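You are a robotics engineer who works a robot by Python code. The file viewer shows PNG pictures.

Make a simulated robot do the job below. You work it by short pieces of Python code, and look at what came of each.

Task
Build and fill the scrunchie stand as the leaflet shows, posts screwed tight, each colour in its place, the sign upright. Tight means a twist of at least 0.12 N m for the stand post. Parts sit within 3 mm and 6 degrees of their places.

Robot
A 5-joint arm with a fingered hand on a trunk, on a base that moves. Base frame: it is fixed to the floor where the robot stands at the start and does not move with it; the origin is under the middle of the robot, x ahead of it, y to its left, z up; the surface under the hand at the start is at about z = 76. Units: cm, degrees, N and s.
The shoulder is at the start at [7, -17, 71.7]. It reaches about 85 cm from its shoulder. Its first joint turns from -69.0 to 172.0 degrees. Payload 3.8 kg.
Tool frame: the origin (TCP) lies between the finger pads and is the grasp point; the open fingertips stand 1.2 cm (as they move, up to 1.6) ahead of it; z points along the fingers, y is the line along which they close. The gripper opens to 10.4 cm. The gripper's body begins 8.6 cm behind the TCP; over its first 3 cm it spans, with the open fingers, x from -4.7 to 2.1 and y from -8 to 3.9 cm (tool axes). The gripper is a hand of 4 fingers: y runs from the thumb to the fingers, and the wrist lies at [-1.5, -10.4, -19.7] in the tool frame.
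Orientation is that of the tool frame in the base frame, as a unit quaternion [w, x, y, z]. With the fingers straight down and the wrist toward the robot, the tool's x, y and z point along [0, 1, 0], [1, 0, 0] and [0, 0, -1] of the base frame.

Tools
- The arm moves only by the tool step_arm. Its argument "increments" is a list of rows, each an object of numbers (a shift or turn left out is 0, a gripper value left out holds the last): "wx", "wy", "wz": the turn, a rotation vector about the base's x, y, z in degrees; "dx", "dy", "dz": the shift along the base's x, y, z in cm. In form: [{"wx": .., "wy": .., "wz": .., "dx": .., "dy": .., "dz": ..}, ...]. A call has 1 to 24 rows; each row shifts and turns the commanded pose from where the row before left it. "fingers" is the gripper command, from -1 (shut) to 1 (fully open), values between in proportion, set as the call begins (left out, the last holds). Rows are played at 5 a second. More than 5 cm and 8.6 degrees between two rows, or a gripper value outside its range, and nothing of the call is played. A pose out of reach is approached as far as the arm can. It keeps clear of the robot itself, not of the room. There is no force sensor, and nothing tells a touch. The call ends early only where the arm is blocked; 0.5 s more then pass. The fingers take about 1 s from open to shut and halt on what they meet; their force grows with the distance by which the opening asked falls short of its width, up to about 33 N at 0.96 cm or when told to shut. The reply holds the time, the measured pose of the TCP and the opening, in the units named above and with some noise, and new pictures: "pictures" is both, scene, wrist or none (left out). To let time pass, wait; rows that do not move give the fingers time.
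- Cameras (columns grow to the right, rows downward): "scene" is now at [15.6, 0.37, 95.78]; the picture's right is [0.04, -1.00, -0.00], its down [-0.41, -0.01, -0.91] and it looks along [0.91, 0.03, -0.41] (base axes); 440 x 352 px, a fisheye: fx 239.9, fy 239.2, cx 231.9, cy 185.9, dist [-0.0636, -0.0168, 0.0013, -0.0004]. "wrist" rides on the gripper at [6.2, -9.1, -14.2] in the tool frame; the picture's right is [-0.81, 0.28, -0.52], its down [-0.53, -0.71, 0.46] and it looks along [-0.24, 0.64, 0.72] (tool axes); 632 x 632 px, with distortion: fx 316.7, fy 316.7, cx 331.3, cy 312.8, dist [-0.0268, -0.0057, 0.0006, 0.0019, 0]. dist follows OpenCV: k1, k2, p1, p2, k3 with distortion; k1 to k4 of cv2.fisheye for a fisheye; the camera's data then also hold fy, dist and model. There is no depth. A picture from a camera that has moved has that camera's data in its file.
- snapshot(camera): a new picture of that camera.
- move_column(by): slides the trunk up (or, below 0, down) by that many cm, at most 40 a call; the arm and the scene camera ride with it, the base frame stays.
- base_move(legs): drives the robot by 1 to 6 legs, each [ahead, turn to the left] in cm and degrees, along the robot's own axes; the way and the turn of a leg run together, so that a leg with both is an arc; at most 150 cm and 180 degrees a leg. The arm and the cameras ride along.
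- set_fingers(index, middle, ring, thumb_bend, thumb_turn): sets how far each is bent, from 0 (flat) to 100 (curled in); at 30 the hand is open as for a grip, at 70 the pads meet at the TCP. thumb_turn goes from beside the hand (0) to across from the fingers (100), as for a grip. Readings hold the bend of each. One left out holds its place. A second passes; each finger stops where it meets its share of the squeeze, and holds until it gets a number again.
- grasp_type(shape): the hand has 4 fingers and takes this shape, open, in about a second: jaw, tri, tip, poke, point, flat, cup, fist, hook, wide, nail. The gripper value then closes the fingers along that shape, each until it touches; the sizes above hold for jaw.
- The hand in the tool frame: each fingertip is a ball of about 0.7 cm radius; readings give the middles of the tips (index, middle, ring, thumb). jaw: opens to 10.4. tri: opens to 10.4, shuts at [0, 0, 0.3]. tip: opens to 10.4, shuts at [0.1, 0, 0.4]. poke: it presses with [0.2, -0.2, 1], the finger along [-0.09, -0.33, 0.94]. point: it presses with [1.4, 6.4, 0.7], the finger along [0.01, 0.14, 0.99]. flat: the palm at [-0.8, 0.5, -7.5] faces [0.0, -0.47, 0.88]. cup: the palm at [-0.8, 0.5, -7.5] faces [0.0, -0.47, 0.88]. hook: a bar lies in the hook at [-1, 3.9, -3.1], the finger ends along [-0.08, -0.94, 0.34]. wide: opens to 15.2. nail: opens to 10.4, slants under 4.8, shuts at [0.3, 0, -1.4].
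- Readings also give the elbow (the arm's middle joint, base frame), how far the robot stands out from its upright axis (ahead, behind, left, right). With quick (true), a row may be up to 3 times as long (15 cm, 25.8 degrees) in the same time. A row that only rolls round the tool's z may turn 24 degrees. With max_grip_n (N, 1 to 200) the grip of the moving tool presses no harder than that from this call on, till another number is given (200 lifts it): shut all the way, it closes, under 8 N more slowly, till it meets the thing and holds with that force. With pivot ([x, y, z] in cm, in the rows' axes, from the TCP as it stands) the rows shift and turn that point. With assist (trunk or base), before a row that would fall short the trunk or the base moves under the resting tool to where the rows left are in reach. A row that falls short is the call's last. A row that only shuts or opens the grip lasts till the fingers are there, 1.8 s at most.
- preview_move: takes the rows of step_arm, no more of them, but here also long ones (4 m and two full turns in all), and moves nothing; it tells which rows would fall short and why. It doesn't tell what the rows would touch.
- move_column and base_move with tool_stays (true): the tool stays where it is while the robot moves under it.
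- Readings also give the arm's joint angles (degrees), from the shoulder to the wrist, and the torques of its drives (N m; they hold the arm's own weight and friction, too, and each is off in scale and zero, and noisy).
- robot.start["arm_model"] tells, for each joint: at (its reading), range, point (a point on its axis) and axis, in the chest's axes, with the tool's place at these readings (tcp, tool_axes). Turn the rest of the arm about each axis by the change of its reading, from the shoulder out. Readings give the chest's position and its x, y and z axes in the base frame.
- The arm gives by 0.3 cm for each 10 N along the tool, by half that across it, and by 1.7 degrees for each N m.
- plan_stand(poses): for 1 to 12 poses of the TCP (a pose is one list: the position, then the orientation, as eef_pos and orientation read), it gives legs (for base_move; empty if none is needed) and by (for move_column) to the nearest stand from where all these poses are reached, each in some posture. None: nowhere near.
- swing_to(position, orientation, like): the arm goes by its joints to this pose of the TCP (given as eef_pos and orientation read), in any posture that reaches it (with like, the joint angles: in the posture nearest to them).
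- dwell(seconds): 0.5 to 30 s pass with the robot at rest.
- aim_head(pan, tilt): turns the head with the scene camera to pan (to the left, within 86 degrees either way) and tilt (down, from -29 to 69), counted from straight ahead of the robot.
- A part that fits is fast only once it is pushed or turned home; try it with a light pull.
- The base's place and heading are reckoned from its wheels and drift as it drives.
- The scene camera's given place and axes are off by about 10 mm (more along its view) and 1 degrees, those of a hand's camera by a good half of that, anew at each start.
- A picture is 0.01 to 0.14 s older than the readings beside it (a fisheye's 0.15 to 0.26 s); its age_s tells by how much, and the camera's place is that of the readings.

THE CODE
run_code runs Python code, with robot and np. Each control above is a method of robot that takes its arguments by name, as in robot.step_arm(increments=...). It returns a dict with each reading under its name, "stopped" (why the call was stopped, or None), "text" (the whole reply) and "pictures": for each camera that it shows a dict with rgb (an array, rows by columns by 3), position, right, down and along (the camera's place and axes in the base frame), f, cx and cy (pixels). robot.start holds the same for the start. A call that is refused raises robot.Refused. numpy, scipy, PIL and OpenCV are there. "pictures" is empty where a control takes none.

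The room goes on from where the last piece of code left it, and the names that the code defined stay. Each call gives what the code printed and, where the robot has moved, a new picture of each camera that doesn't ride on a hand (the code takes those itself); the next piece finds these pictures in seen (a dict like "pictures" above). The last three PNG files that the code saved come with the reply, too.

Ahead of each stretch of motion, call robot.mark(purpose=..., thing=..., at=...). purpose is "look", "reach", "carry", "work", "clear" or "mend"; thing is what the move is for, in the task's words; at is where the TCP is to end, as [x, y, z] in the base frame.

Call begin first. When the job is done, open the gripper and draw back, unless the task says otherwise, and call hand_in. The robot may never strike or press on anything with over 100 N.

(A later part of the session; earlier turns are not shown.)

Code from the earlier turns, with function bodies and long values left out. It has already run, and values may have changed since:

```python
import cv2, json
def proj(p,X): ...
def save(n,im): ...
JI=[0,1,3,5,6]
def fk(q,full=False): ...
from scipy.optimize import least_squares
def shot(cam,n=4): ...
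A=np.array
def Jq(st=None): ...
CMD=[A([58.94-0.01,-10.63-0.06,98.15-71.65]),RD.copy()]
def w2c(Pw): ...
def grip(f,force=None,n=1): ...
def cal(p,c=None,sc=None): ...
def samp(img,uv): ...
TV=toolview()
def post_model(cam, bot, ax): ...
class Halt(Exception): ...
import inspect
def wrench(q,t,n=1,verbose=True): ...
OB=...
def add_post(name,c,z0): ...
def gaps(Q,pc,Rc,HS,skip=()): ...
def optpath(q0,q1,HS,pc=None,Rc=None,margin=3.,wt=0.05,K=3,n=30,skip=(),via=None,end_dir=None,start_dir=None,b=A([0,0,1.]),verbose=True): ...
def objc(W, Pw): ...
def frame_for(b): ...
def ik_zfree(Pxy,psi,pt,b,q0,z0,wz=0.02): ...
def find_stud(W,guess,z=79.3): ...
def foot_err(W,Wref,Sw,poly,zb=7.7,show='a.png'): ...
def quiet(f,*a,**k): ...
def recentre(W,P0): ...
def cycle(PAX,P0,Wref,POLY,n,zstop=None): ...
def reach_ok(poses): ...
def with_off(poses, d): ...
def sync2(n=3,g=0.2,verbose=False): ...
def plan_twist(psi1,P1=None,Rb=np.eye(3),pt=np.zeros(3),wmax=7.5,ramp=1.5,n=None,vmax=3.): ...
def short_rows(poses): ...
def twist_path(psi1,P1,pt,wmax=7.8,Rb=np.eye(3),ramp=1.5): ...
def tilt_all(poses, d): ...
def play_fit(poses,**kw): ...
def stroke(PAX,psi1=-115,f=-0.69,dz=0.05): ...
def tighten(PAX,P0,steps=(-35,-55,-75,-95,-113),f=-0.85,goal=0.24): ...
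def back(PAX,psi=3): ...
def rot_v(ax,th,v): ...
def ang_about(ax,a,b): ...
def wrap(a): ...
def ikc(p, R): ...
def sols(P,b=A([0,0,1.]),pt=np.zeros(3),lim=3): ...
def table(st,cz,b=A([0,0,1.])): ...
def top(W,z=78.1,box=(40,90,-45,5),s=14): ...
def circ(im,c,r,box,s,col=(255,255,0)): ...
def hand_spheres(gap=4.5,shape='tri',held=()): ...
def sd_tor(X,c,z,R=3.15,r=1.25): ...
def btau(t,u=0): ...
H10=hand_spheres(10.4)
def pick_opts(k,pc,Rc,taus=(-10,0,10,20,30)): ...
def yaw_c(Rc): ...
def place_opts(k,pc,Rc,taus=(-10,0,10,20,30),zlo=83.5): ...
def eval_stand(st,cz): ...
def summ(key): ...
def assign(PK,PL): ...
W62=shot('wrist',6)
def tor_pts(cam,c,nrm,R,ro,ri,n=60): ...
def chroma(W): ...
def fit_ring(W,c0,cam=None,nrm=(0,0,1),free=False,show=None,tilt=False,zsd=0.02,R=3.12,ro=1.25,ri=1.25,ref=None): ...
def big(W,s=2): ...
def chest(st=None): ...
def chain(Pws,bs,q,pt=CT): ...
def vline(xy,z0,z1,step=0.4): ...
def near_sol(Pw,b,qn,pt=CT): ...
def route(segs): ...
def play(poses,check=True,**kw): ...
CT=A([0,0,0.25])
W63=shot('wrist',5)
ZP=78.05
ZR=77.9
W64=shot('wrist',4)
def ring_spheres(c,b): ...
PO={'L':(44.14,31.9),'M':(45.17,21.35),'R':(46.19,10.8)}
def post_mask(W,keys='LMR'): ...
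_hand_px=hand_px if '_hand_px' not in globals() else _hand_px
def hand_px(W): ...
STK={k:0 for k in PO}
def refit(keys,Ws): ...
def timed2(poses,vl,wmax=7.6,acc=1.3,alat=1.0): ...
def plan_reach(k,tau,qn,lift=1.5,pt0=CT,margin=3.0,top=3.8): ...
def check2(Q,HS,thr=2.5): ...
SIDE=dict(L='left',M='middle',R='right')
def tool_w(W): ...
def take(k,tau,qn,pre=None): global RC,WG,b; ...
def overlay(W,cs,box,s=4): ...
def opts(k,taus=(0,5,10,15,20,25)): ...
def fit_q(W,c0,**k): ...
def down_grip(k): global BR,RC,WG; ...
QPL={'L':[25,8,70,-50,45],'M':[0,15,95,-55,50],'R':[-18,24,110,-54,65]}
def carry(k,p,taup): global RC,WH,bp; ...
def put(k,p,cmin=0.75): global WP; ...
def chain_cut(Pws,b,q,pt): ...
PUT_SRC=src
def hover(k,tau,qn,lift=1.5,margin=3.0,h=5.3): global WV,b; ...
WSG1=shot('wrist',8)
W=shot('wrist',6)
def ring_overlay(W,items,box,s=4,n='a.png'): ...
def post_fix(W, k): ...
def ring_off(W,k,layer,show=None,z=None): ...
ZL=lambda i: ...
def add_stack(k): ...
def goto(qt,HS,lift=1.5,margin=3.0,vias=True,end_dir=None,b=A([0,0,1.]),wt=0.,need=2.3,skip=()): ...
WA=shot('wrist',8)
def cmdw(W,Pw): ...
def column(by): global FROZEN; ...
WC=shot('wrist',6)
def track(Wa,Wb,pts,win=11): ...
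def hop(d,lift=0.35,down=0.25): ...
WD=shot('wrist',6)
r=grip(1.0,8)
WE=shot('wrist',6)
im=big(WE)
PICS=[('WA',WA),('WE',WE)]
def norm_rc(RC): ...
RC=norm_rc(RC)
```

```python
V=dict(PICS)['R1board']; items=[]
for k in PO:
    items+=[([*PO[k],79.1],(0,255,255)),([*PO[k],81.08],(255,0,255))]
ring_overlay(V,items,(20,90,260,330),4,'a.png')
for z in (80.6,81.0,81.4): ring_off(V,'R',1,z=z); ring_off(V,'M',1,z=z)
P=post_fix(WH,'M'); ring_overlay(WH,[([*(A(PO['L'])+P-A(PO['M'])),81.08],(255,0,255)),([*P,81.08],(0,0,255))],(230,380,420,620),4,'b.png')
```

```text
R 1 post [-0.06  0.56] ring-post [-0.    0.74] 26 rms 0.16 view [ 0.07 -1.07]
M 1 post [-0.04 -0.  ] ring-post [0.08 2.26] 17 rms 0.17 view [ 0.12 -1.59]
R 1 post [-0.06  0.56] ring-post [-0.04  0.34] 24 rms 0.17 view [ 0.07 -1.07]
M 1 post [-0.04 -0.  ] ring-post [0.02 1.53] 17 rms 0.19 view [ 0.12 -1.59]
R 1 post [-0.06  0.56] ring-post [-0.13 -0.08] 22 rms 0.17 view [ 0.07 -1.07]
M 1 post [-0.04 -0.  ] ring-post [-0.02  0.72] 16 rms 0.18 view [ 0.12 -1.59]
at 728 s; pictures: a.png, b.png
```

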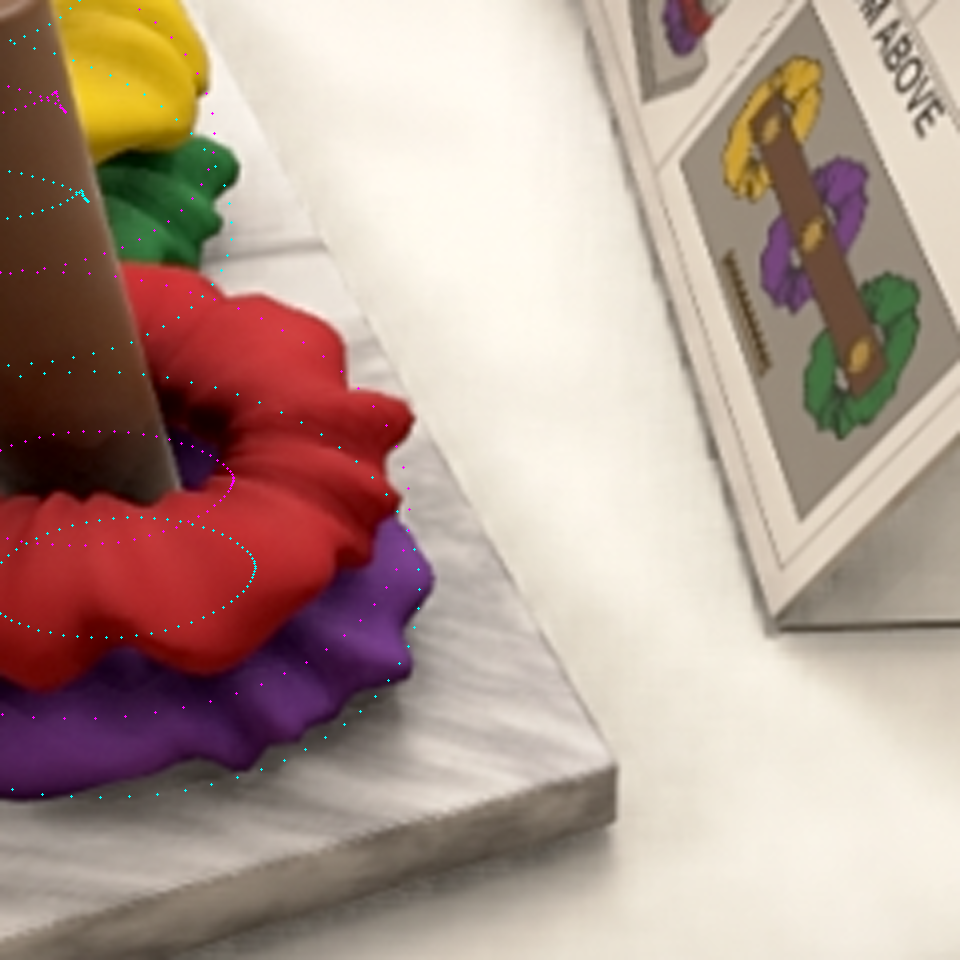

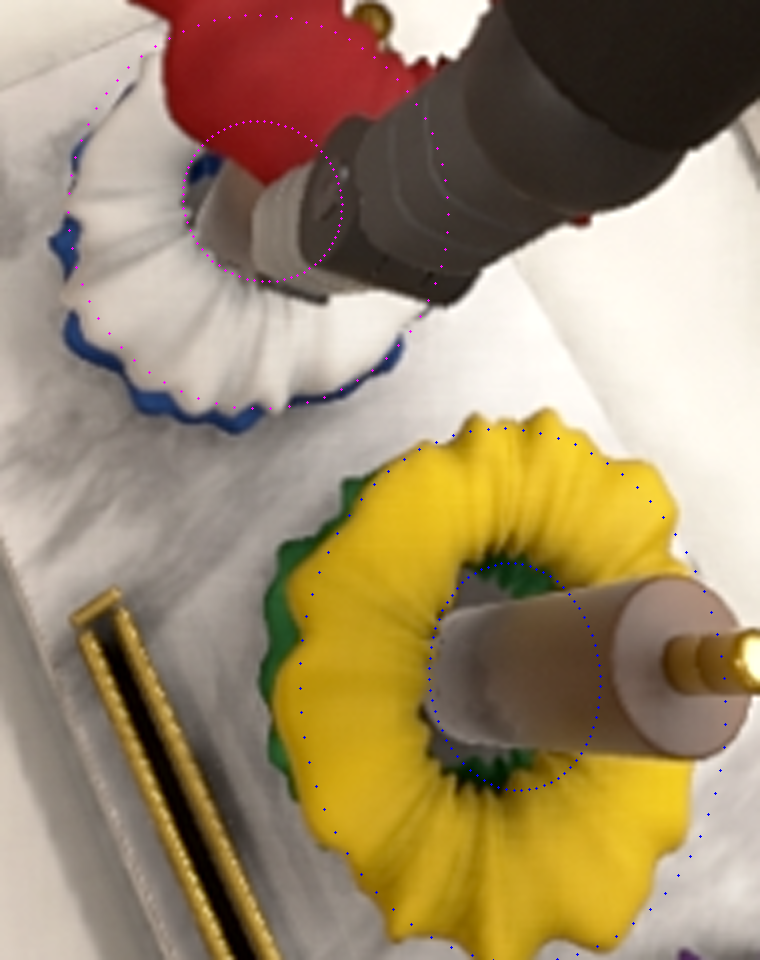

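```python
NA=120; AZ=np.linspace(0,360,NA,endpoint=False)
def tor2(cam,c,nrm=(0,0,1.),R=3.12,r=1.25):
    n=A(nrm,float); n/=np.linalg.norm(n); e1=A([1,0,0.])-n*n[0]; e1/=np.linalg.norm(e1); e2=np.cross(n,e1); a=np.radians(AZ)[:,None]
    rad=np.cos(a)*e1+np.sin(a)*e2; tg=-np.sin(a)*e1+np.cos(a)*e2; C=c+R*rad; v=C-cam['position']; v/=np.linalg.norm(v,axis=1,keepdims=True)
    m=np.cross(tg,v); m/=np.linalg.norm(m,axis=1,keepdims=True); m*=np.sign((m*rad).sum(1))[:,None]
    uc=proj(cam,C); U=np.vstack([proj(cam,C+r*m),proj(cam,C-r*m)]); N=U-np.vstack([uc,uc]); L=np.linalg.norm(N,axis=1)+1e-9
    return U,N/L[:,None],L/r,uc,np.tile(np.abs((m*rad).sum(1)),2)
def outline(W,c,cam=None,mask=None,w=0.75):
    cam=cam or cal(W); ch=chroma(W); hm=_hand_px(W) if mask is None else mask; U,N,S,uc,hz=tor2(cam,A(c,float))
    def vis(U):
        ok=(U>2).all(1)&(U<629).all(1); Ui=np.clip(U.round().astype(int),0,631); return ok&(hm[Ui[:,1],Ui[:,0]]==0)
    if vis(uc).sum()<10: return None
    rf=np.median(samp(ch,uc[vis(uc)]),0); s=np.linspace(-w,w,61); Pp=U[:,None]+(s[None,:]*S[:,None])[...,None]*N[:,None]; d=np.linalg.norm(samp(ch,np.clip(Pp,0,630))-rf,axis=2)
    thr=np.clip(0.55*np.median(d[:,-6:],1,keepdims=True),0.02,0.14); ins=np.clip((thr-d)/(0.3*thr),-1,1); sc=2*np.cumsum(ins,1)-ins.sum(1,keepdims=True); i=sc.argmax(1); E=Pp[np.arange(len(i)),i]
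    ok=vis(E)&vis(E-2*N)&vis(E+2*N)&(i>2)&(i<58)&(sc.max(1)>40); return E,ok,s[i],hz
def profile(Ws,c0):
    acc=np.zeros(2*NA); wt=np.zeros(2*NA)
    for W in Ws:
        f=quiet(fit_ring,W,[*c0,ZR],free=True); E,ok,e,hz=outline(W,f[0]); w=ok*hz**8; acc+=w*e; wt+=w; print(' prof',f[0].round(2),ok.sum())
    return np.where(wt>0.05,acc/np.maximum(wt,1e-9),np.nan)
def pmask(W):
    m=np.zeros((632,632),np.uint8); c=cal(W)
    for k in PO:
        U,_,_=post_model(c,A([*PO[k],78.1]),A([0,0,1.])); U=U[21:][np.r_[np.linspace(0.03,0.98,26),np.linspace(0.03,0.98,26),np.ones(21)]>0.2*STK[k]-0.1]
        if (np.abs(U)<3000).all(): cv2.fillConvexPoly(m,cv2.convexHull(U.round().astype(np.int32)),1)
    return cv2.dilate(m,np.ones((3,3)))|_hand_px(W)
def ring_pose(k,views,prof,z0,rot=None,held=(),zsd=0.4):
    D=[]
    for W in views:
        cam=dict(cal(W)); P=quiet(post_fix,W,k); d=np.clip(P-A(PO[k]),-0.3,0.3); cam['position']=cam['position']-[d[0],d[1],0]; m=pmask(W)
        if any(W is h for h in held): m=m|cv2.circle(np.zeros((632,632),np.uint8),(335,362),84,1,-1)
        o=outline(W,[*PO[k],z0],cam,m)
        if o is not None: D.append((cam,)+o)
    def res(x,sh):
        out=[]; pr=np.r_[np.roll(prof[:NA],sh),np.roll(prof[NA:],sh)]
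        for cam,E,ok,e,hz in D:
            U,N,S,_,_=tor2(cam,A([*PO[k],z0])+x[:3],[x[3],x[4],1]); kk=ok&np.isfinite(pr); out.append(((((E-U)*N).sum(1)/S-np.nan_to_num(pr)*hz**2)/(0.08+0.35*(1-hz)))[kk])
        return np.r_[np.concatenate(out)/2,x[2]/zsd,x[3:]/0.08]
    best=[]
    for sh in (range(NA) if rot is None else range(int(rot/3)-4,int(rot/3)+5)):
        so=least_squares(res,np.zeros(5),args=(sh,),loss='soft_l1',max_nfev=6); best.append((so.cost/len(so.fun),sh,so.x,len(so.fun)))
    c_,sh,x,n=min(best,key=lambda t:t[0]); print(k,'offset',x[:2].round(2),'z',round(z0+x[2],2),'tilt',np.degrees(x[3:]).round(1),'rot',sh*3,'cost',round(c_,3),'vs',round(np.median([t[0] for t in best]),3),'n',n); return x
PROF={'Y1':profile([WSG1,W62,W63],(70.1,-26.1)),'R2':profile([W62,W63,W64],(59.75,-27.1))}
PD=dict(PICS)
for vs in ([WA],[WA,W],[WA,W,WH,WE],[WA,W,WH,WE,PD['R1board']]): ring_pose('M',vs,PROF['Y1'],81.4,rot=13,held=[WH])
ring_pose('R',[W,PD['R1board']],PROF['R2'],81.4,rot=-14)
```

```text
prof [ 69.96 -26.12  77.9 ] 240
 prof [ 70.14 -25.98  77.9 ] 240
 prof [ 70.22 -26.19  77.9 ] 194
 prof [ 59.77 -27.03  77.9 ] 227
 prof [ 59.75 -27.24  77.9 ] 211
 prof [ 59.62 -27.11  77.9 ] 219
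M offset [-0.28  0.27] z 81.26 tilt [1.2 1.4] rot 12 cost 0.208 vs 0.283 n 178
M offset [-0.27  0.25] z 81.23 tilt [ 0.2 -0.7] rot 12 cost 0.186 vs 0.258 n 279
M offset [-0.26  0.24] z 81.38 tilt [ 0.6 -1.4] rot 12 cost 0.189 vs 0.267 n 613
M offset [-0.25  0.24] z 81.4 tilt [-0.4 -1.3] rot 12 cost 0.193 vs 0.264 n 641
R offset [-0.16  0.15] z 81.31 tilt [-2.3  2.3] rot -12 cost 0.145 vs 0.201 n 305
at 728 s; pictures: none, as the robot has not moved
```

```python
import inspect
import dis,io
def brief(f):
    s=io.StringIO(); 
    out=[]
    for ins in dis.get_instructions(f):
        if ins.starts_line: out.append('\n')
        if ins.opname.startswith('LOAD') or ins.opname.startswith('STORE') or ins.opname in('BINARY_OP','COMPARE_OP','KW_NAMES') or ins.opname.startswith('BINARY_') or 'RAISE' in ins.opname:
            pre='=>' if ins.opname.startswith('STORE') else ''
            out.append(pre+(ins.argrepr or ins.opname.replace('BINARY_','').lower())[:40]+' ')
    print(f.__name__,''.join(out))
for f in (put,carry,down_grip,ZL): brief(f)
print(QPL, ZP, ZR, SIDE)
```

```text
put 

chest + NULL =>pc, Rc ZL + NULL STK p subscr =>zr vline + NULL PO p subscr 93.0 zr 0.55 + 0.25 =>Pl chain_cut + NULL Pl bp Jq + NULL RC =>dn 
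gaps + NULL A + NULL dn pc, Rc H10 'k' p + ('skip',) =>g =>_ np min + NULL|self g items + NULL|self n v =>n, v v min + NULL|self 1 n 0 subscr 'k' bool(==) 0.5 0 + =>v =>n 0 =>m np nonzero + NULL|self m, cmin < 0 subscr =>bad len + NULL bad len + NULL dn bad 0 subscr =>n, dn None n slice =>dn 
print + NULL 'release z' round + NULL Pl, n 1 - subscr 2 subscr 2 'rest' zr 'yaw' round + NULL yaw_of + NULL Rc fk + NULL dn -1 subscr 1 subscr @ 
play + NULL route + NULL jdense + NULL Jq + NULL dn 0 subscr 4 1.5 dn 2.2 =>r shot + NULL 'wrist' 4 =>Wa PICS append + NULL|self k 'held' + Wa r 'eef_pos' subscr 2 subscr pc, Rc CMD 0 subscr @ + 2 subscr - =>dz print + NULL 'gap' r 'finger_gap' subscr 'dz' round + NULL dz 2 'F' wrench + NULL Jq + NULL A + NULL r 'joint torques' subscr JI subscr 0 subscr None 3 slice round + NULL|self 1 
dz 0.5 bool(>) save + NULL 'c.png' big + NULL Wa 300 1100 200 1000 subscr Halt + NULL 'blocked' raise_varargs 
robot mark + NULL|self 'clear' NAME k 0 subscr subscr ' scrunchie' + PO p subscr float + NULL Pl, n 1 - subscr 2 subscr 2 + ('purpose', 'thing', 'at') 
grip + NULL 1.0 =>r shot + NULL 'wrist' 3 =>WP True WP 'pm' =>store_subscr big + NULL WP =>im add_stack + NULL p PICS append + NULL|self k 'put' + WP 
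fit_q + NULL WP PO p subscr zr im 0.1 ('show', 'zsd') =>c =>_ print + NULL 'off post' c None 2 slice PO p subscr - round + NULL|self 2 't' r 't' subscr 
save + NULL 'c.png' np hstack + NULL|self big + NULL Wa 300 1100 200 1000 subscr im 300 1100 200 1000 subscr 

=>v =>n reraise 

Halt =>e print + NULL e None =>e 
None =>e reraise 
reraise 
reraise 
carry 

chest + NULL =>pc, Rc hand_spheres + NULL 8.3 ring_spheres + NULL RC b ('held',) =>HR, pc Rc CMD 0 subscr CMD 1 subscr CT @ + @ + =>p0 
chain + NULL vline + NULL p0 None 2 slice p0 2 subscr p0 2 subscr 3.0 + b Jq + NULL =>up btau + NULL taup =>bp near_sol + NULL PO p subscr 93.8 bp QPL p subscr RC ('pt',) =>qt 
optpath + NULL up -1 subscr qt, HR 0.02 b 3.2 (0, 0, 1) 4 36 False ('wt', 'b', 'margin', 'start_dir', 'K',  =>Qf check2 + NULL Qf, HR 3.0 =>g 
g 1.2 bool(<) Halt + NULL 'clearance' raise_varargs 
route + NULL up 2.5 Qf 4.3 =>ps robot mark + NULL|self 'carry' NAME k 0 subscr subscr ' scrunchie to the ' + SIDE p subscr + ' post' + PO p subscr 83.0 ('purpose', 'thing', 'at') 
play + NULL ps =>r shot + NULL 'wrist' 4 =>WH tool_w + NULL WH =>pt, Rt big + NULL WH =>im print + NULL 'rows' len + NULL ps 1 - 'gap' r 'finger_gap' subscr 't' r 't' subscr 'meas-cmd' A + NULL r 'eef_pos' subscr pc - Rc CMD 0 subscr @ - round + NULL|self 2 
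fit_q + NULL WH pt, Rt RC @ + Rt b @ im 0.05 ('nrm', 'show', 'zsd') =>c =>n =>pts =>rms in_tool + NULL WH c =>rc print + NULL 'RC now' rc round + NULL|self 2 
PO =>kk 
(88.55, 90.9) =>z proj + NULL cal + NULL WH PO kk subscr z 0 subscr =>u cv2 drawMarker + NULL|self im int + NULL 2 u 0 subscr * 1 + int + NULL 2 u 1 subscr * 1 + (255, 0, 0) cv2 MARKER_CROSS 12 1 

save + NULL 'b.png' im 200 1200 150 1150 subscr 
r 'finger_gap' subscr 7.55 bool(<) Halt + NULL 'lost?' raise_varargs 
PICS append + NULL|self k 'hover' + WH 
pts 40 bool(>) np linalg norm + NULL|self rc RC - 0.7 bool(<) RC norm_rc + NULL rc + 2 / =>RC 
down_grip 

chest + NULL =>pc, Rc pc, Rc CMD 0 subscr CMD 1 subscr CT @ + @ + =>p0 A + NULL SC k subscr =>tg 
np linspace + NULL|self p0 2 subscr ZP 14 z =>z A + NULL tg, p0 None 2 slice tg - max + NULL 0 1 p0 2 subscr z - 2.0 / - * + z =>Pl =>z 
chain + NULL Pl b Jq + NULL =>dn check2 + NULL dn H10 1.0 
play + NULL route + NULL dn 1.7 =>r shot + NULL 'wrist' 2 =>Wa big + NULL Wa =>im, r 'eef_pos' subscr 2 subscr pc, Rc CMD 0 subscr @ + 2 subscr - =>dz fit_q + NULL Wa SC k subscr ZR im ('show',) =>c, n =>pts, rms in_tool + NULL Wa, c =>ct 
print + NULL 'dz' round + NULL dz 2 'ring in tool' ct round + NULL|self 2 save + NULL 'a.png' im 450 1050 400 1000 subscr 
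dz 0.45 bool(>) abs + NULL ct 0 subscr 0.7 bool(>) abs + NULL ct 1 subscr 0.8 bool(>) pts 50 bool(<) Halt + NULL 'off centre' raise_varargs 
grip + NULL 0.45 8 =>r shot + NULL 'wrist' 3 =>WG big + NULL WG =>im2 fit_q + NULL WG c im2 0.05 ('show', 'zsd') =>c, n =>pts, rms in_tool + NULL WG c =>RC print + NULL 'gap' r 'finger_gap' subscr 'RC' RC round + NULL|self 2 't' r 't' subscr 
save + NULL 'a.png' np hstack + NULL|self im 450 1050 400 1000 subscr im2 450 1050 400 1000 subscr 
7.7 r 'finger_gap' subscr bool(<) 9.2 bool(<) Halt + NULL 'gap' raise_varargs 
OB 's' k + 

=>z reraise 
<lambda> 
79.1 1.98 i * + 
{'L': [25, 8, 70, -50, 45], 'M': [0, 15, 95, -55, 50], 'R': [-18, 24, 110, -54, 65]} 78.05 77.9 {'L': 'left', 'M': 'middle', 'R': 'right'}
at 728 s; pictures: none, as the robot has not moved
```

```python
ZL=lambda i:79.1+2.17*i
robot.mark(purpose="carry",thing="red scrunchie to the left post",at=[44.05,31.87,83.8])
put('R1','L'); print(STK)
```

```text
release z 83.99 rest 83.44 yaw 49
gap 8.25 dz -0.04 F [-0.8 -0.5 -0.9]
ring [44.24 31.92 83.48] n [-0. -0.  1.] ro,ri 1.27 1.25 pts 26 rms 0.16
off post [0.19 0.05] t 731.1
{'L': 3, 'M': 2, 'R': 2}
at 731 s; pictures: scene, c.png
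```

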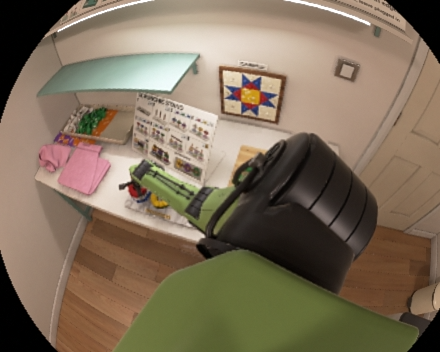

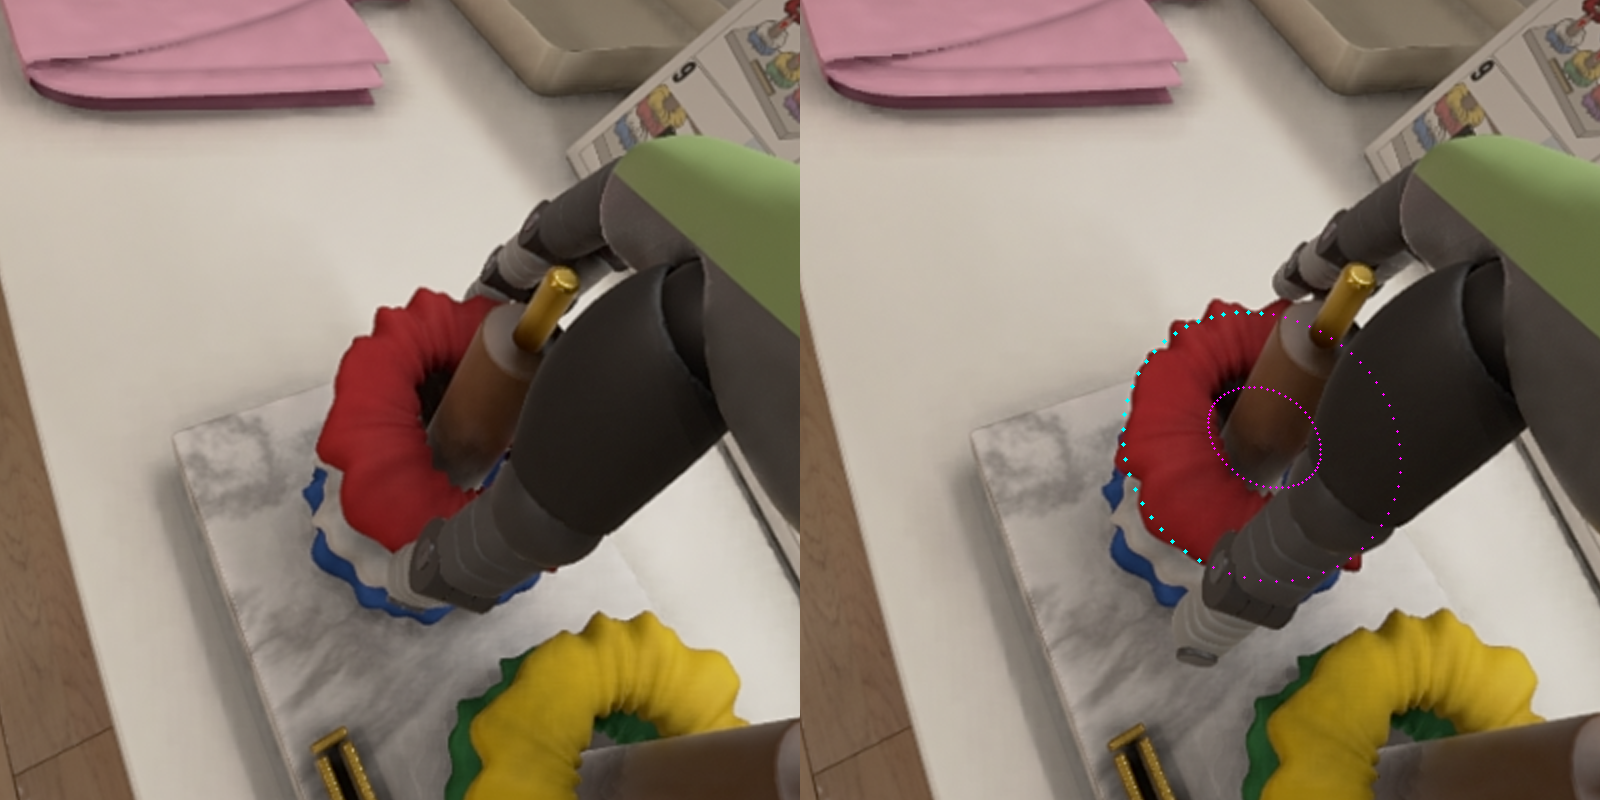

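```python
print([p[0] for p in PICS[-14:]])
D=dict(PICS)
save('a.png',big(WP))
for vs in (['R1put'],['R1held'],['R1hover'],['R1put','R1held','R1hover']):
    try: ring_pose('M',[D[v] for v in vs],PROF['Y1'],81.35,held=[D['R1held'],D['R1hover']])
    except Exception as e: print(vs,'ERR',e)
```

```text
['WA', 'WE', 'R1board', 'R1hover', 'R1held', 'R1put']
M offset [-0.33  0.32] z 81.22 tilt [-0.6 -1.5] rot 15 cost 0.13 vs 0.41 n 155
M offset [-0.29  0.28] z 81.22 tilt [-0.8 -0.3] rot 15 cost 0.123 vs 0.399 n 162
M offset [-0.27  0.27] z 81.23 tilt [ 2.1 -1.2] rot 12 cost 0.12 vs 0.483 n 176
M offset [-0.26  0.28] z 81.14 tilt [-0.8 -0.9] rot 15 cost 0.136 vs 0.437 n 487
at 731 s; pictures: a.png
```

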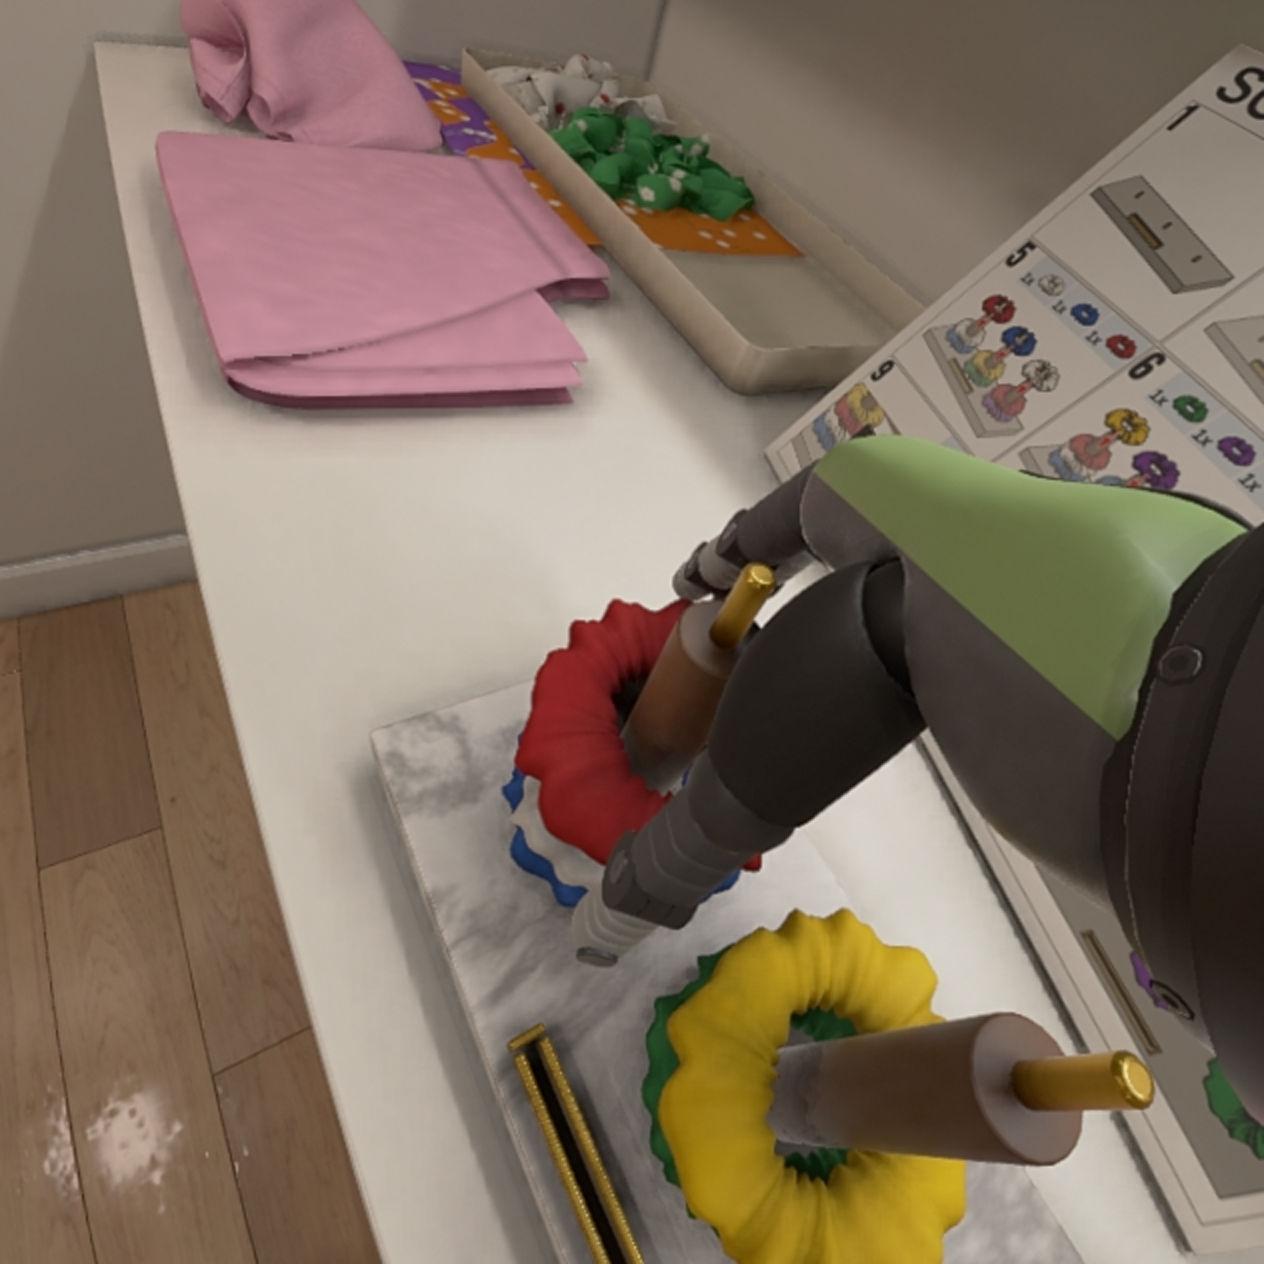

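```python
pc,Rc=chest()
print([n for n in OB])
cY=A(PO['M'])+[-0.27,0.28]
for t in (14,16,18,20,22,24):
    for a,q,s in sols(w2c([*cY,81.95]),btau(t),CT):
        g,_,_=gaps(q[None],pc,Rc,H10,skip=('kM',)); ns=sorted(g,key=lambda n:g[n].min())[:3]; print('tau',t,'yaw',round(wrap(a+79.5)),q.round(0),round(s,2),[(n,g[n].min().round(1)) for n in ns])
print(Jq())
```

```text
['leaf', 'green', 'upper', 'wall', 'table', 'marble', 'slot', 'pL', 'sign', 'pM', 'pR', 'board', 'bar', 'rest', 'sG1', 'sB2', 'sP2', 'sY2', 'sW2', 'kR', 'kL', 'kM']
tau 14 yaw 47 [  7.  11.  73. -42.  40.] 0.83 [('pM', np.float64(-0.3)), ('kL', np.float64(1.7)), ('slot', np.float64(1.7))]
tau 16 yaw 45 [  6.  11.  73. -41.  43.] 0.84 [('pM', np.float64(-0.0)), ('pR', np.float64(1.5)), ('slot', np.float64(1.7))]
tau 18 yaw 43 [  6.  11.  73. -40.  45.] 0.86 [('pM', np.float64(0.2)), ('pR', np.float64(1.1)), ('slot', np.float64(1.7))]
tau 20 yaw 41 [  5.  11.  73. -38.  48.] 0.87 [('pM', np.float64(0.5)), ('pR', np.float64(0.7)), ('slot', np.float64(1.7))]
tau 22 yaw 39 [  4.  11.  73. -37.  51.] 0.88 [('pR', np.float64(0.3)), ('pM', np.float64(0.8)), ('slot', np.float64(1.7))]
tau 24 yaw 38 [  4.  11.  73. -35.  53.] 0.9 [('pR', np.float64(-0.1)), ('pM', np.float64(1.1)), ('slot', np.float64(1.7))]
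[ 24.6   7.   51.8 -37.2  35.8]
at 731 s; pictures: none, as the robot has not moved
```

```python
bm=btau(20.5)
qm=near_sol([*cY,82.05],bm,[5,11,73,-38,48])
dn=chain(vline(cY,82.05,91.5),bm,qm)[::-1]
check2(dn,H10,1.0)
pc,Rc=chest(); p0=pc+Rc@(CMD[0]+CMD[1]@CT); bc=CMD[1].T@A([0,0,-1.]); 
up=chain(vline(p0[:2],p0[2],91.5),bc,Jq()); check2(up,H10,1.0)
Qf=optpath(up[-1],dn[0],H10,wt=0.0,margin=2.0,start_dir=[0,0,1],end_dir=[0,0,-1],K=4,n=30,verbose=False); check2(Qf,H10,2.5)
g,p,_=gaps(A(Qf),pc,Rc,H10); print(p[::4].round(1))
ps=route([(up,3.0),(Qf,3.5),(dn,2.2)]); print(len(ps))
```

```text
gaps {'pM': 0.6, 'pR': 0.7, 'kM': 0.8} zmax 91.8
  gaps {'kL': 0.8} zmax 91.8
  gaps {} zmax 92.3
[[ 63.1 -23.  -49.7]
 [ 63.1 -23.  -49.5]
 [ 62.9 -23.1 -49.4]
 [ 62.7 -23.1 -49.3]
 [ 62.3 -23.2 -49.3]
 [ 61.8 -23.4 -49.2]
 [ 61.3 -23.5 -49.2]
 [ 60.8 -23.6 -49.2]
 [ 60.3 -23.8 -49.2]
 [ 59.7 -23.9 -49.2]
 [ 59.2 -24.  -49.2]
 [ 58.6 -24.2 -49.2]
 [ 58.1 -24.3 -49.2]
 [ 57.6 -24.5 -49.3]
 [ 57.1 -24.6 -49.3]
 [ 56.6 -24.8 -49.3]
 [ 56.1 -24.9 -49.4]
 [ 55.6 -25.1 -49.4]
 [ 55.1 -25.2 -49.5]
 [ 54.6 -25.4 -49.5]
 [ 54.2 -25.5 -49.6]
 [ 53.8 -25.6 -49.6]
 [ 53.5 -25.7 -49.7]
 [ 53.3 -25.8 -49.7]
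 [ 53.2 -25.8 -49.7]]
16
at 731 s; pictures: none, as the robot has not moved
```

```python
robot.mark(purpose="mend",thing="yellow scrunchie on the middle post (4 mm off centre)",at=[float(cY[0]),float(cY[1]),82.3])
r=play(route([(up,3.0),(Qf,3.5)])); W=shot('wrist',3); PICS.append(('Ymh',W))
P=quiet(post_fix,W,'M'); print('post',P, 'meas-cmd',(A(r['eef_pos'])-pc-Rc@CMD[0]).round(2))
if np.linalg.norm(P-A(PO['M']))>0.4: raise Halt('post off')
r=play(route([(dn,2.2)])); W2_=shot('wrist',4); PICS.append(('Ymd',W2_))
print('meas-cmd',(A(r['eef_pos'])-pc-Rc@CMD[0]).round(2), wrench(Jq(),A(r['joint torques'])[JI])[0][:3].round(1))
save('a.png',np.hstack([big(W)[250:1150,200:1000],big(W2_)[250:1150,200:1000]]))
for vs in ([W],[W2_]):
    try: ring_pose('M',vs,PROF['Y1'],81.25,rot=15)
    except Exception as e: print('ERR',e)
```

```text
post [45.08376062 21.42013354] meas-cmd [ 0.02 -0.17 -0.06]
meas-cmd [-0.09  0.03 -0.15] [-0.2  2.6  2.8]
M offset [-0.27  0.23] z 81.21 tilt [-0.1 -1.2] rot 15 cost 0.108 vs 0.184 n 95
M offset [-0.35  0.09] z 81.53 tilt [ 1.3 -1.5] rot 12 cost 0.108 vs 0.153 n 100
at 735 s; pictures: scene, a.png
```

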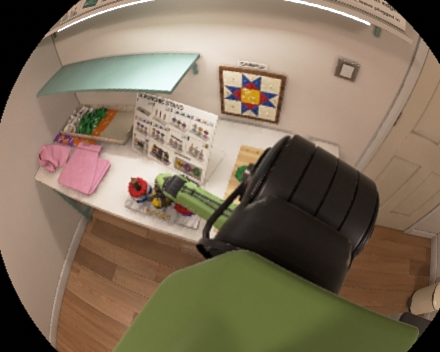

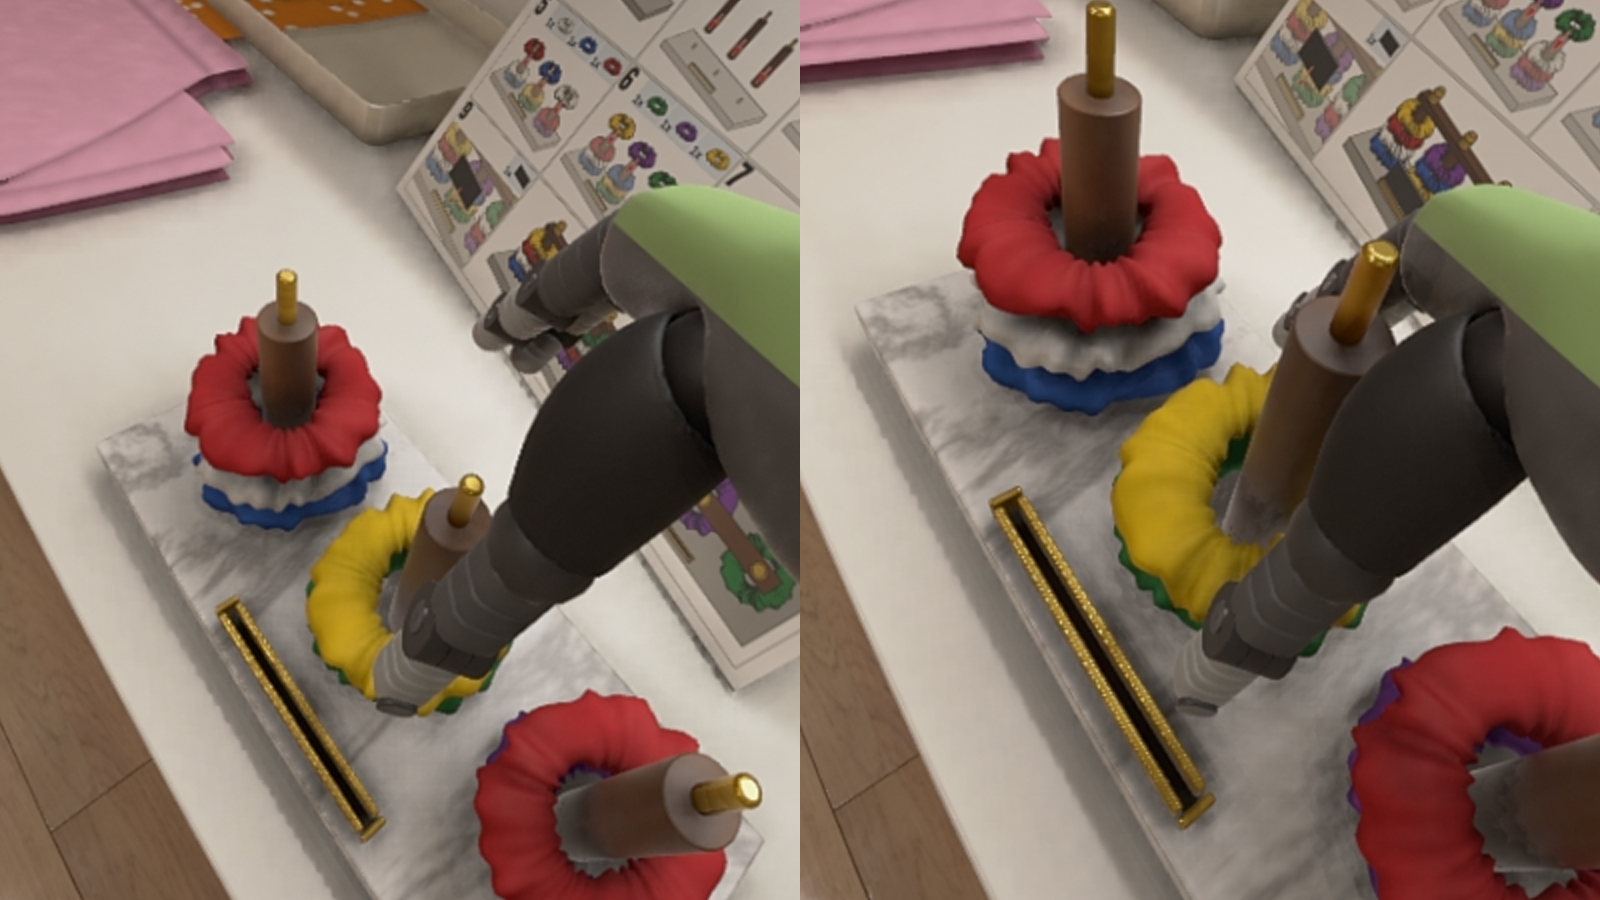

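```python
r=grip(0.48,6); print(r['finger_gap']); W3_=shot('wrist',4); PICS.append(('Ymg',W3_))
x=ring_pose('M',[W3_],PROF['Y1'],81.25,rot=15)
save('a.png',np.hstack([big(W2_)[400:1000,300:900],big(W3_)[400:1000,300:900]]))
```

```text
8.29
M offset [-0.29  0.05] z 81.64 tilt [-0.7 -2. ] rot 9 cost 0.095 vs 0.136 n 97
at 736 s; pictures: scene, a.png
```

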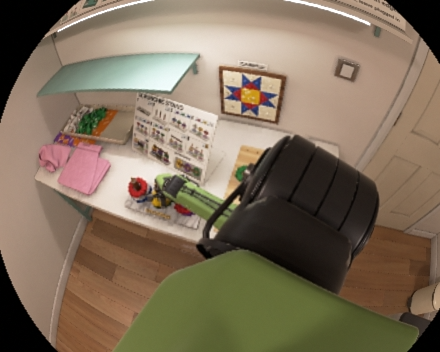

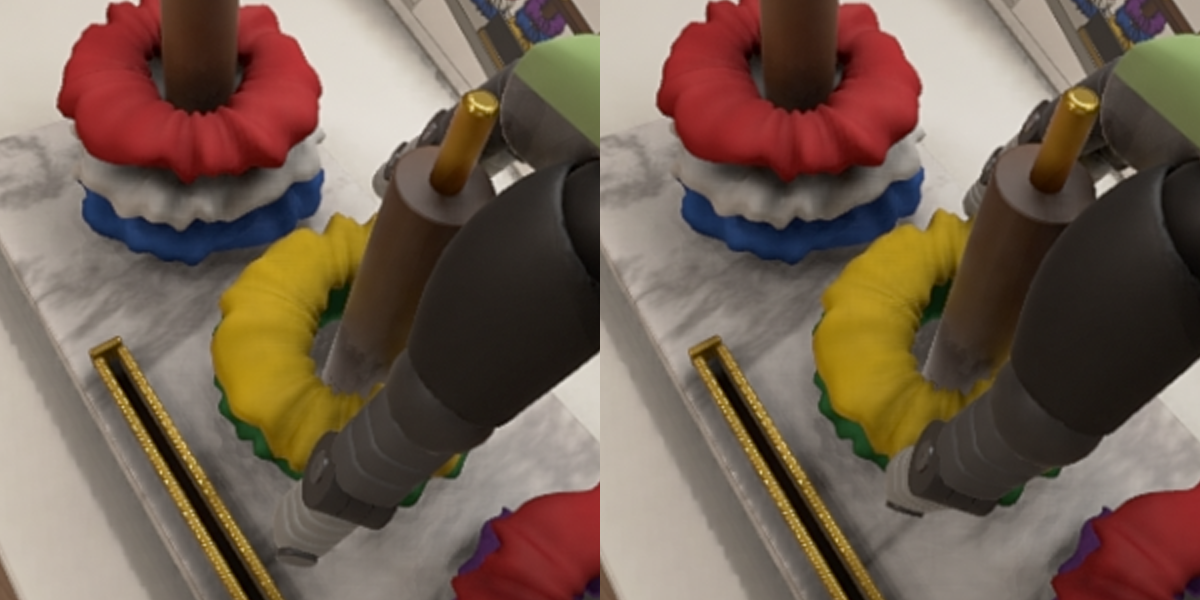

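```python
r=hop([0.25,-0.25]); W4_=shot('wrist',4); PICS.append(('Ymg2',W4_)); print('meas-cmd',(A(r['eef_pos'])-pc-Rc@CMD[0]).round(2))
x=ring_pose('M',[W4_],PROF['Y1'],81.25,rot=12)
robot.mark(purpose="clear",thing="yellow scrunchie",at=[45.15,21.38,91.5])
r=grip(1.0,8); W5_=shot('wrist',4); PICS.append(('Ymr',W5_))
x=ring_pose('M',[W5_],PROF['Y1'],81.25,rot=12)
save('a.png',np.hstack([big(W2_)[400:1000,300:900],big(W4_)[400:1000,300:900],big(W5_)[400:1000,300:900]]))
opts('B2',(10,15,20))
```

```text
gaps {'pM': 0.7, 'pR': 0.7, 'kM': -0.1} zmax 82.7
meas-cmd [ 0.12 -0.02 -0.22]
M offset [-0.09 -0.34] z 81.73 tilt [ 4.6 -1.9] rot 12 cost 0.068 vs 0.134 n 93
M offset [ 0.24 -0.21] z 81.74 tilt [ 3.7 -0.6] rot 6 cost 0.118 vs 0.172 n 102
B2 tau 10 yaw -52 [-51.  37.  83. -58. 159.] 0.63 sW2 3.5
B2 tau 10 yaw 60 [-47.  39.  39.  45.  60.] 0.76 sW2 3.2
B2 tau 15 yaw -61 [-50.  36.  83. -61. 168.] 0.66 sW2 4.1
B2 tau 15 yaw 53 [-45.  38.  33.  49.  68.] 0.85 sW2 2.4
B2 tau 20 yaw 46 [-41.  37.  26.  54.  74.] 1.19 sW2 1.7
at 743 s; pictures: scene, a.png
```

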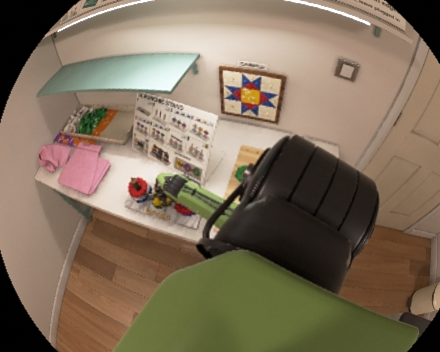

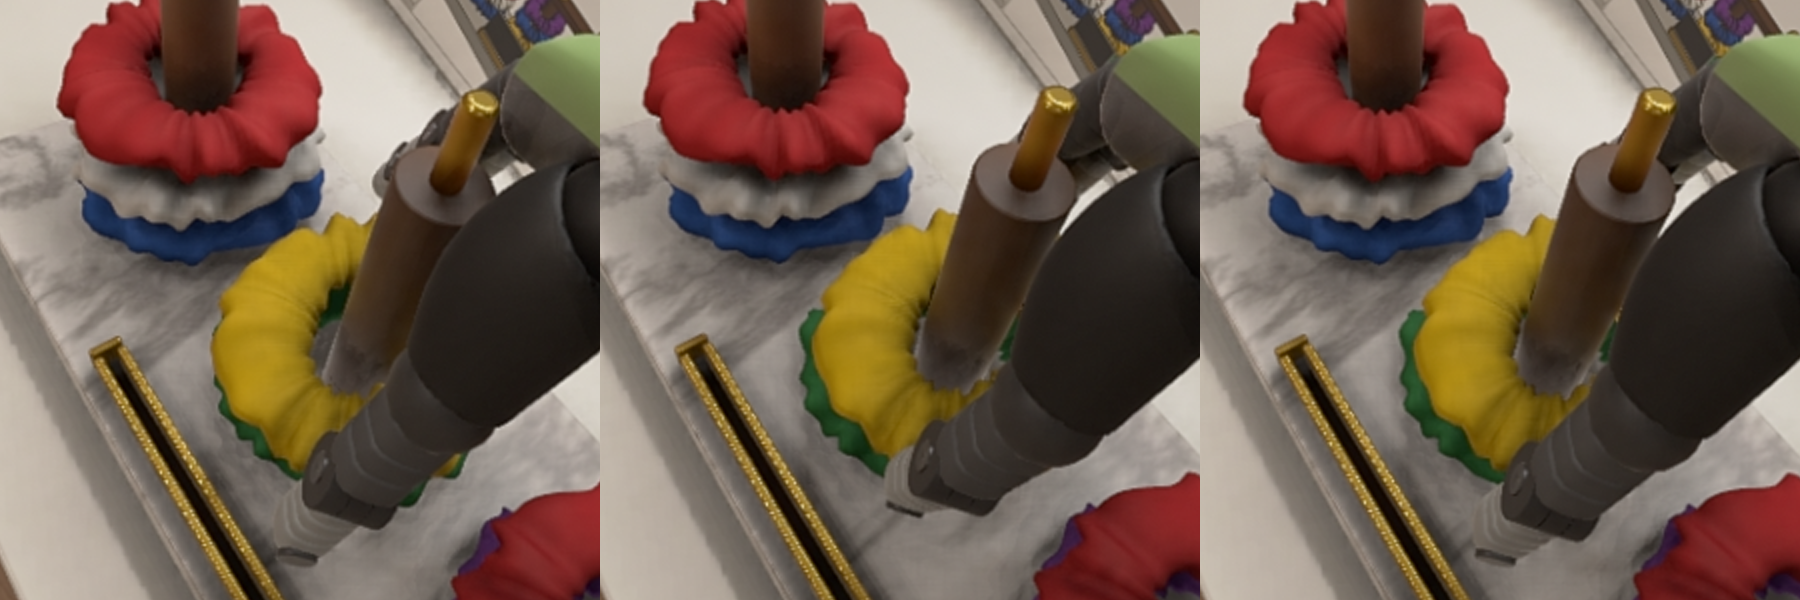

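```python
pc,Rc=chest(); p0=pc+Rc@(CMD[0]+CMD[1]@CT); bc=CMD[1].T@A([0,0,-1.]); 
up=chain(vline(p0[:2],p0[2],91.5),bc,Jq()); check2(up,H10,1.0)
r=play(route([(up,3.2)])); W6_=shot('wrist',4); PICS.append(('Ymu',W6_))
x=ring_pose('M',[W6_],PROF['Y1'],81.25,rot=12,zsd=0.1)
x=ring_pose('M',[W6_,W5_],PROF['Y1'],81.25,rot=12,zsd=0.1)
x=ring_pose('M',[W,W2_],PROF['Y1'],81.25,rot=12,zsd=0.1)
save('a.png',np.hstack([big(W)[400:1100,300:1000],big(W6_)[400:1100,300:1000]]))
```

```text
gaps {'pM': 1.0, 'pR': 0.7, 'kM': 0.9} zmax 91.8
M offset [ 0.13 -0.13] z 81.27 tilt [3.3 1.1] rot 12 cost 0.069 vs 0.18 n 88
M offset [ 0.08 -0.25] z 81.66 tilt [8.7 0.7] rot 9 cost 0.186 vs 0.239 n 187
M offset [-0.27  0.21] z 81.28 tilt [ 0.8 -2.1] rot 12 cost 0.115 vs 0.166 n 192
at 748 s; pictures: scene, a.png
```

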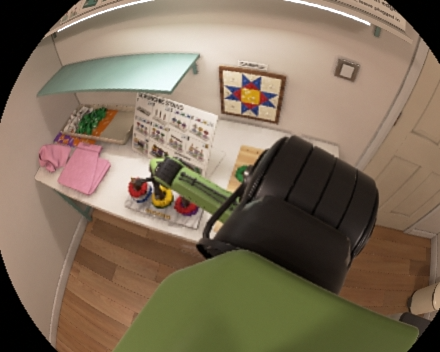

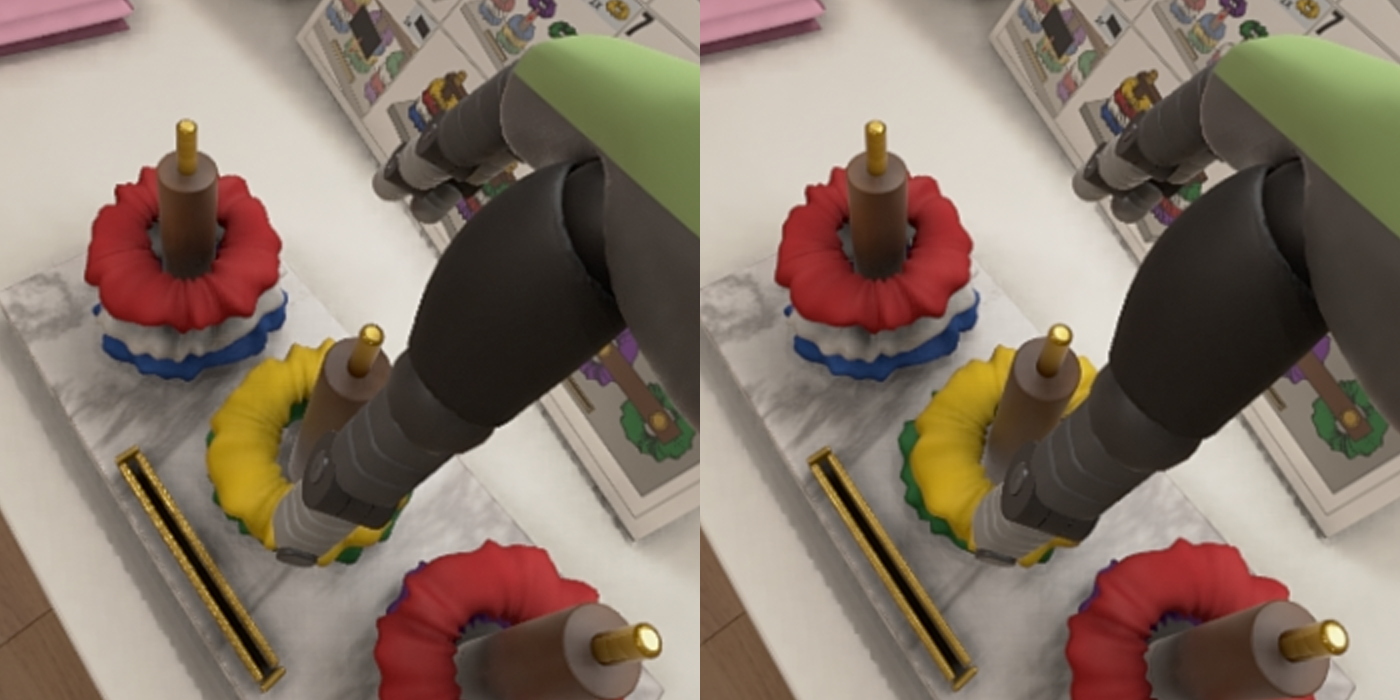

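```python
hover('B2',15,[-45,38,33,49,68],lift=1.0); PICS.append(('B2board',WV))
```

```text
gaps {} zmax 92.8
  slack 0.64 len 62
ring [ 60.98 -37.7   77.9 ] n [-0. -0.  1.] ro,ri 1.27 1.19 pts 76 rms 0.18
rows 19 t 751.9 shift [ 0.13 -0.2 ] meas-cmd [-0.05 -0.21 -0.08]
at 753 s; pictures: scene, a.png
```

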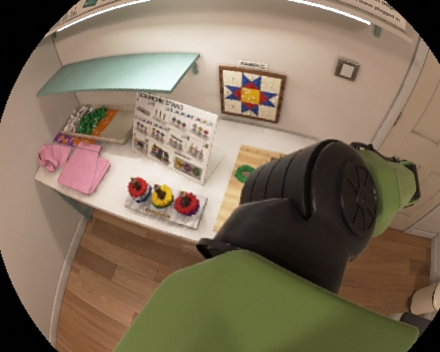

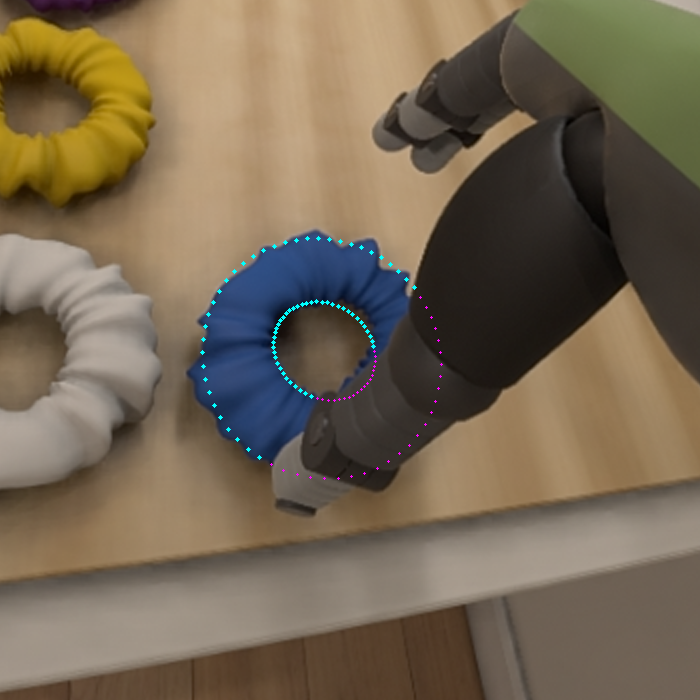

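```python
down_grip('B2'); RC=norm_rc(RC); print(RC.round(2)); carry('B2','M',17); print(RC.round(2))
```

```text
gaps {'table': 0.6, 'board': 0.3, 'sB2': 0.7} zmax 83.7
ring [ 60.87 -37.75  77.9 ] n [-0. -0.  1.] ro,ri 1.26 1.19 pts 67 rms 0.18
dz 0.01 ring in tool [ 0.01 -0.05  0.37]
ring [ 60.88 -37.75  77.91] n [-0. -0.  1.] ro,ri 1.26 1.24 pts 56 rms 0.15
gap 8.37 RC [ 0.01 -0.05  0.38] t 758.2
[0.11 0.04 0.45]
  gaps {'pM': 2.6, 'board': 2.9, 'sW2': 2.4} zmax 96.4
rows 21 gap 8.52 t 762.9 meas-cmd [-0.1  -0.07  0.16]
ring [45.11 21.16 94.  ] n [ 0.03 -0.03  1.  ] ro,ri 1.25 1.23 pts 53 rms 0.15
RC now [-0.01 -0.08  0.42]
[0.1  0.03 0.45]
at 763 s; pictures: scene, a.png, b.png
```

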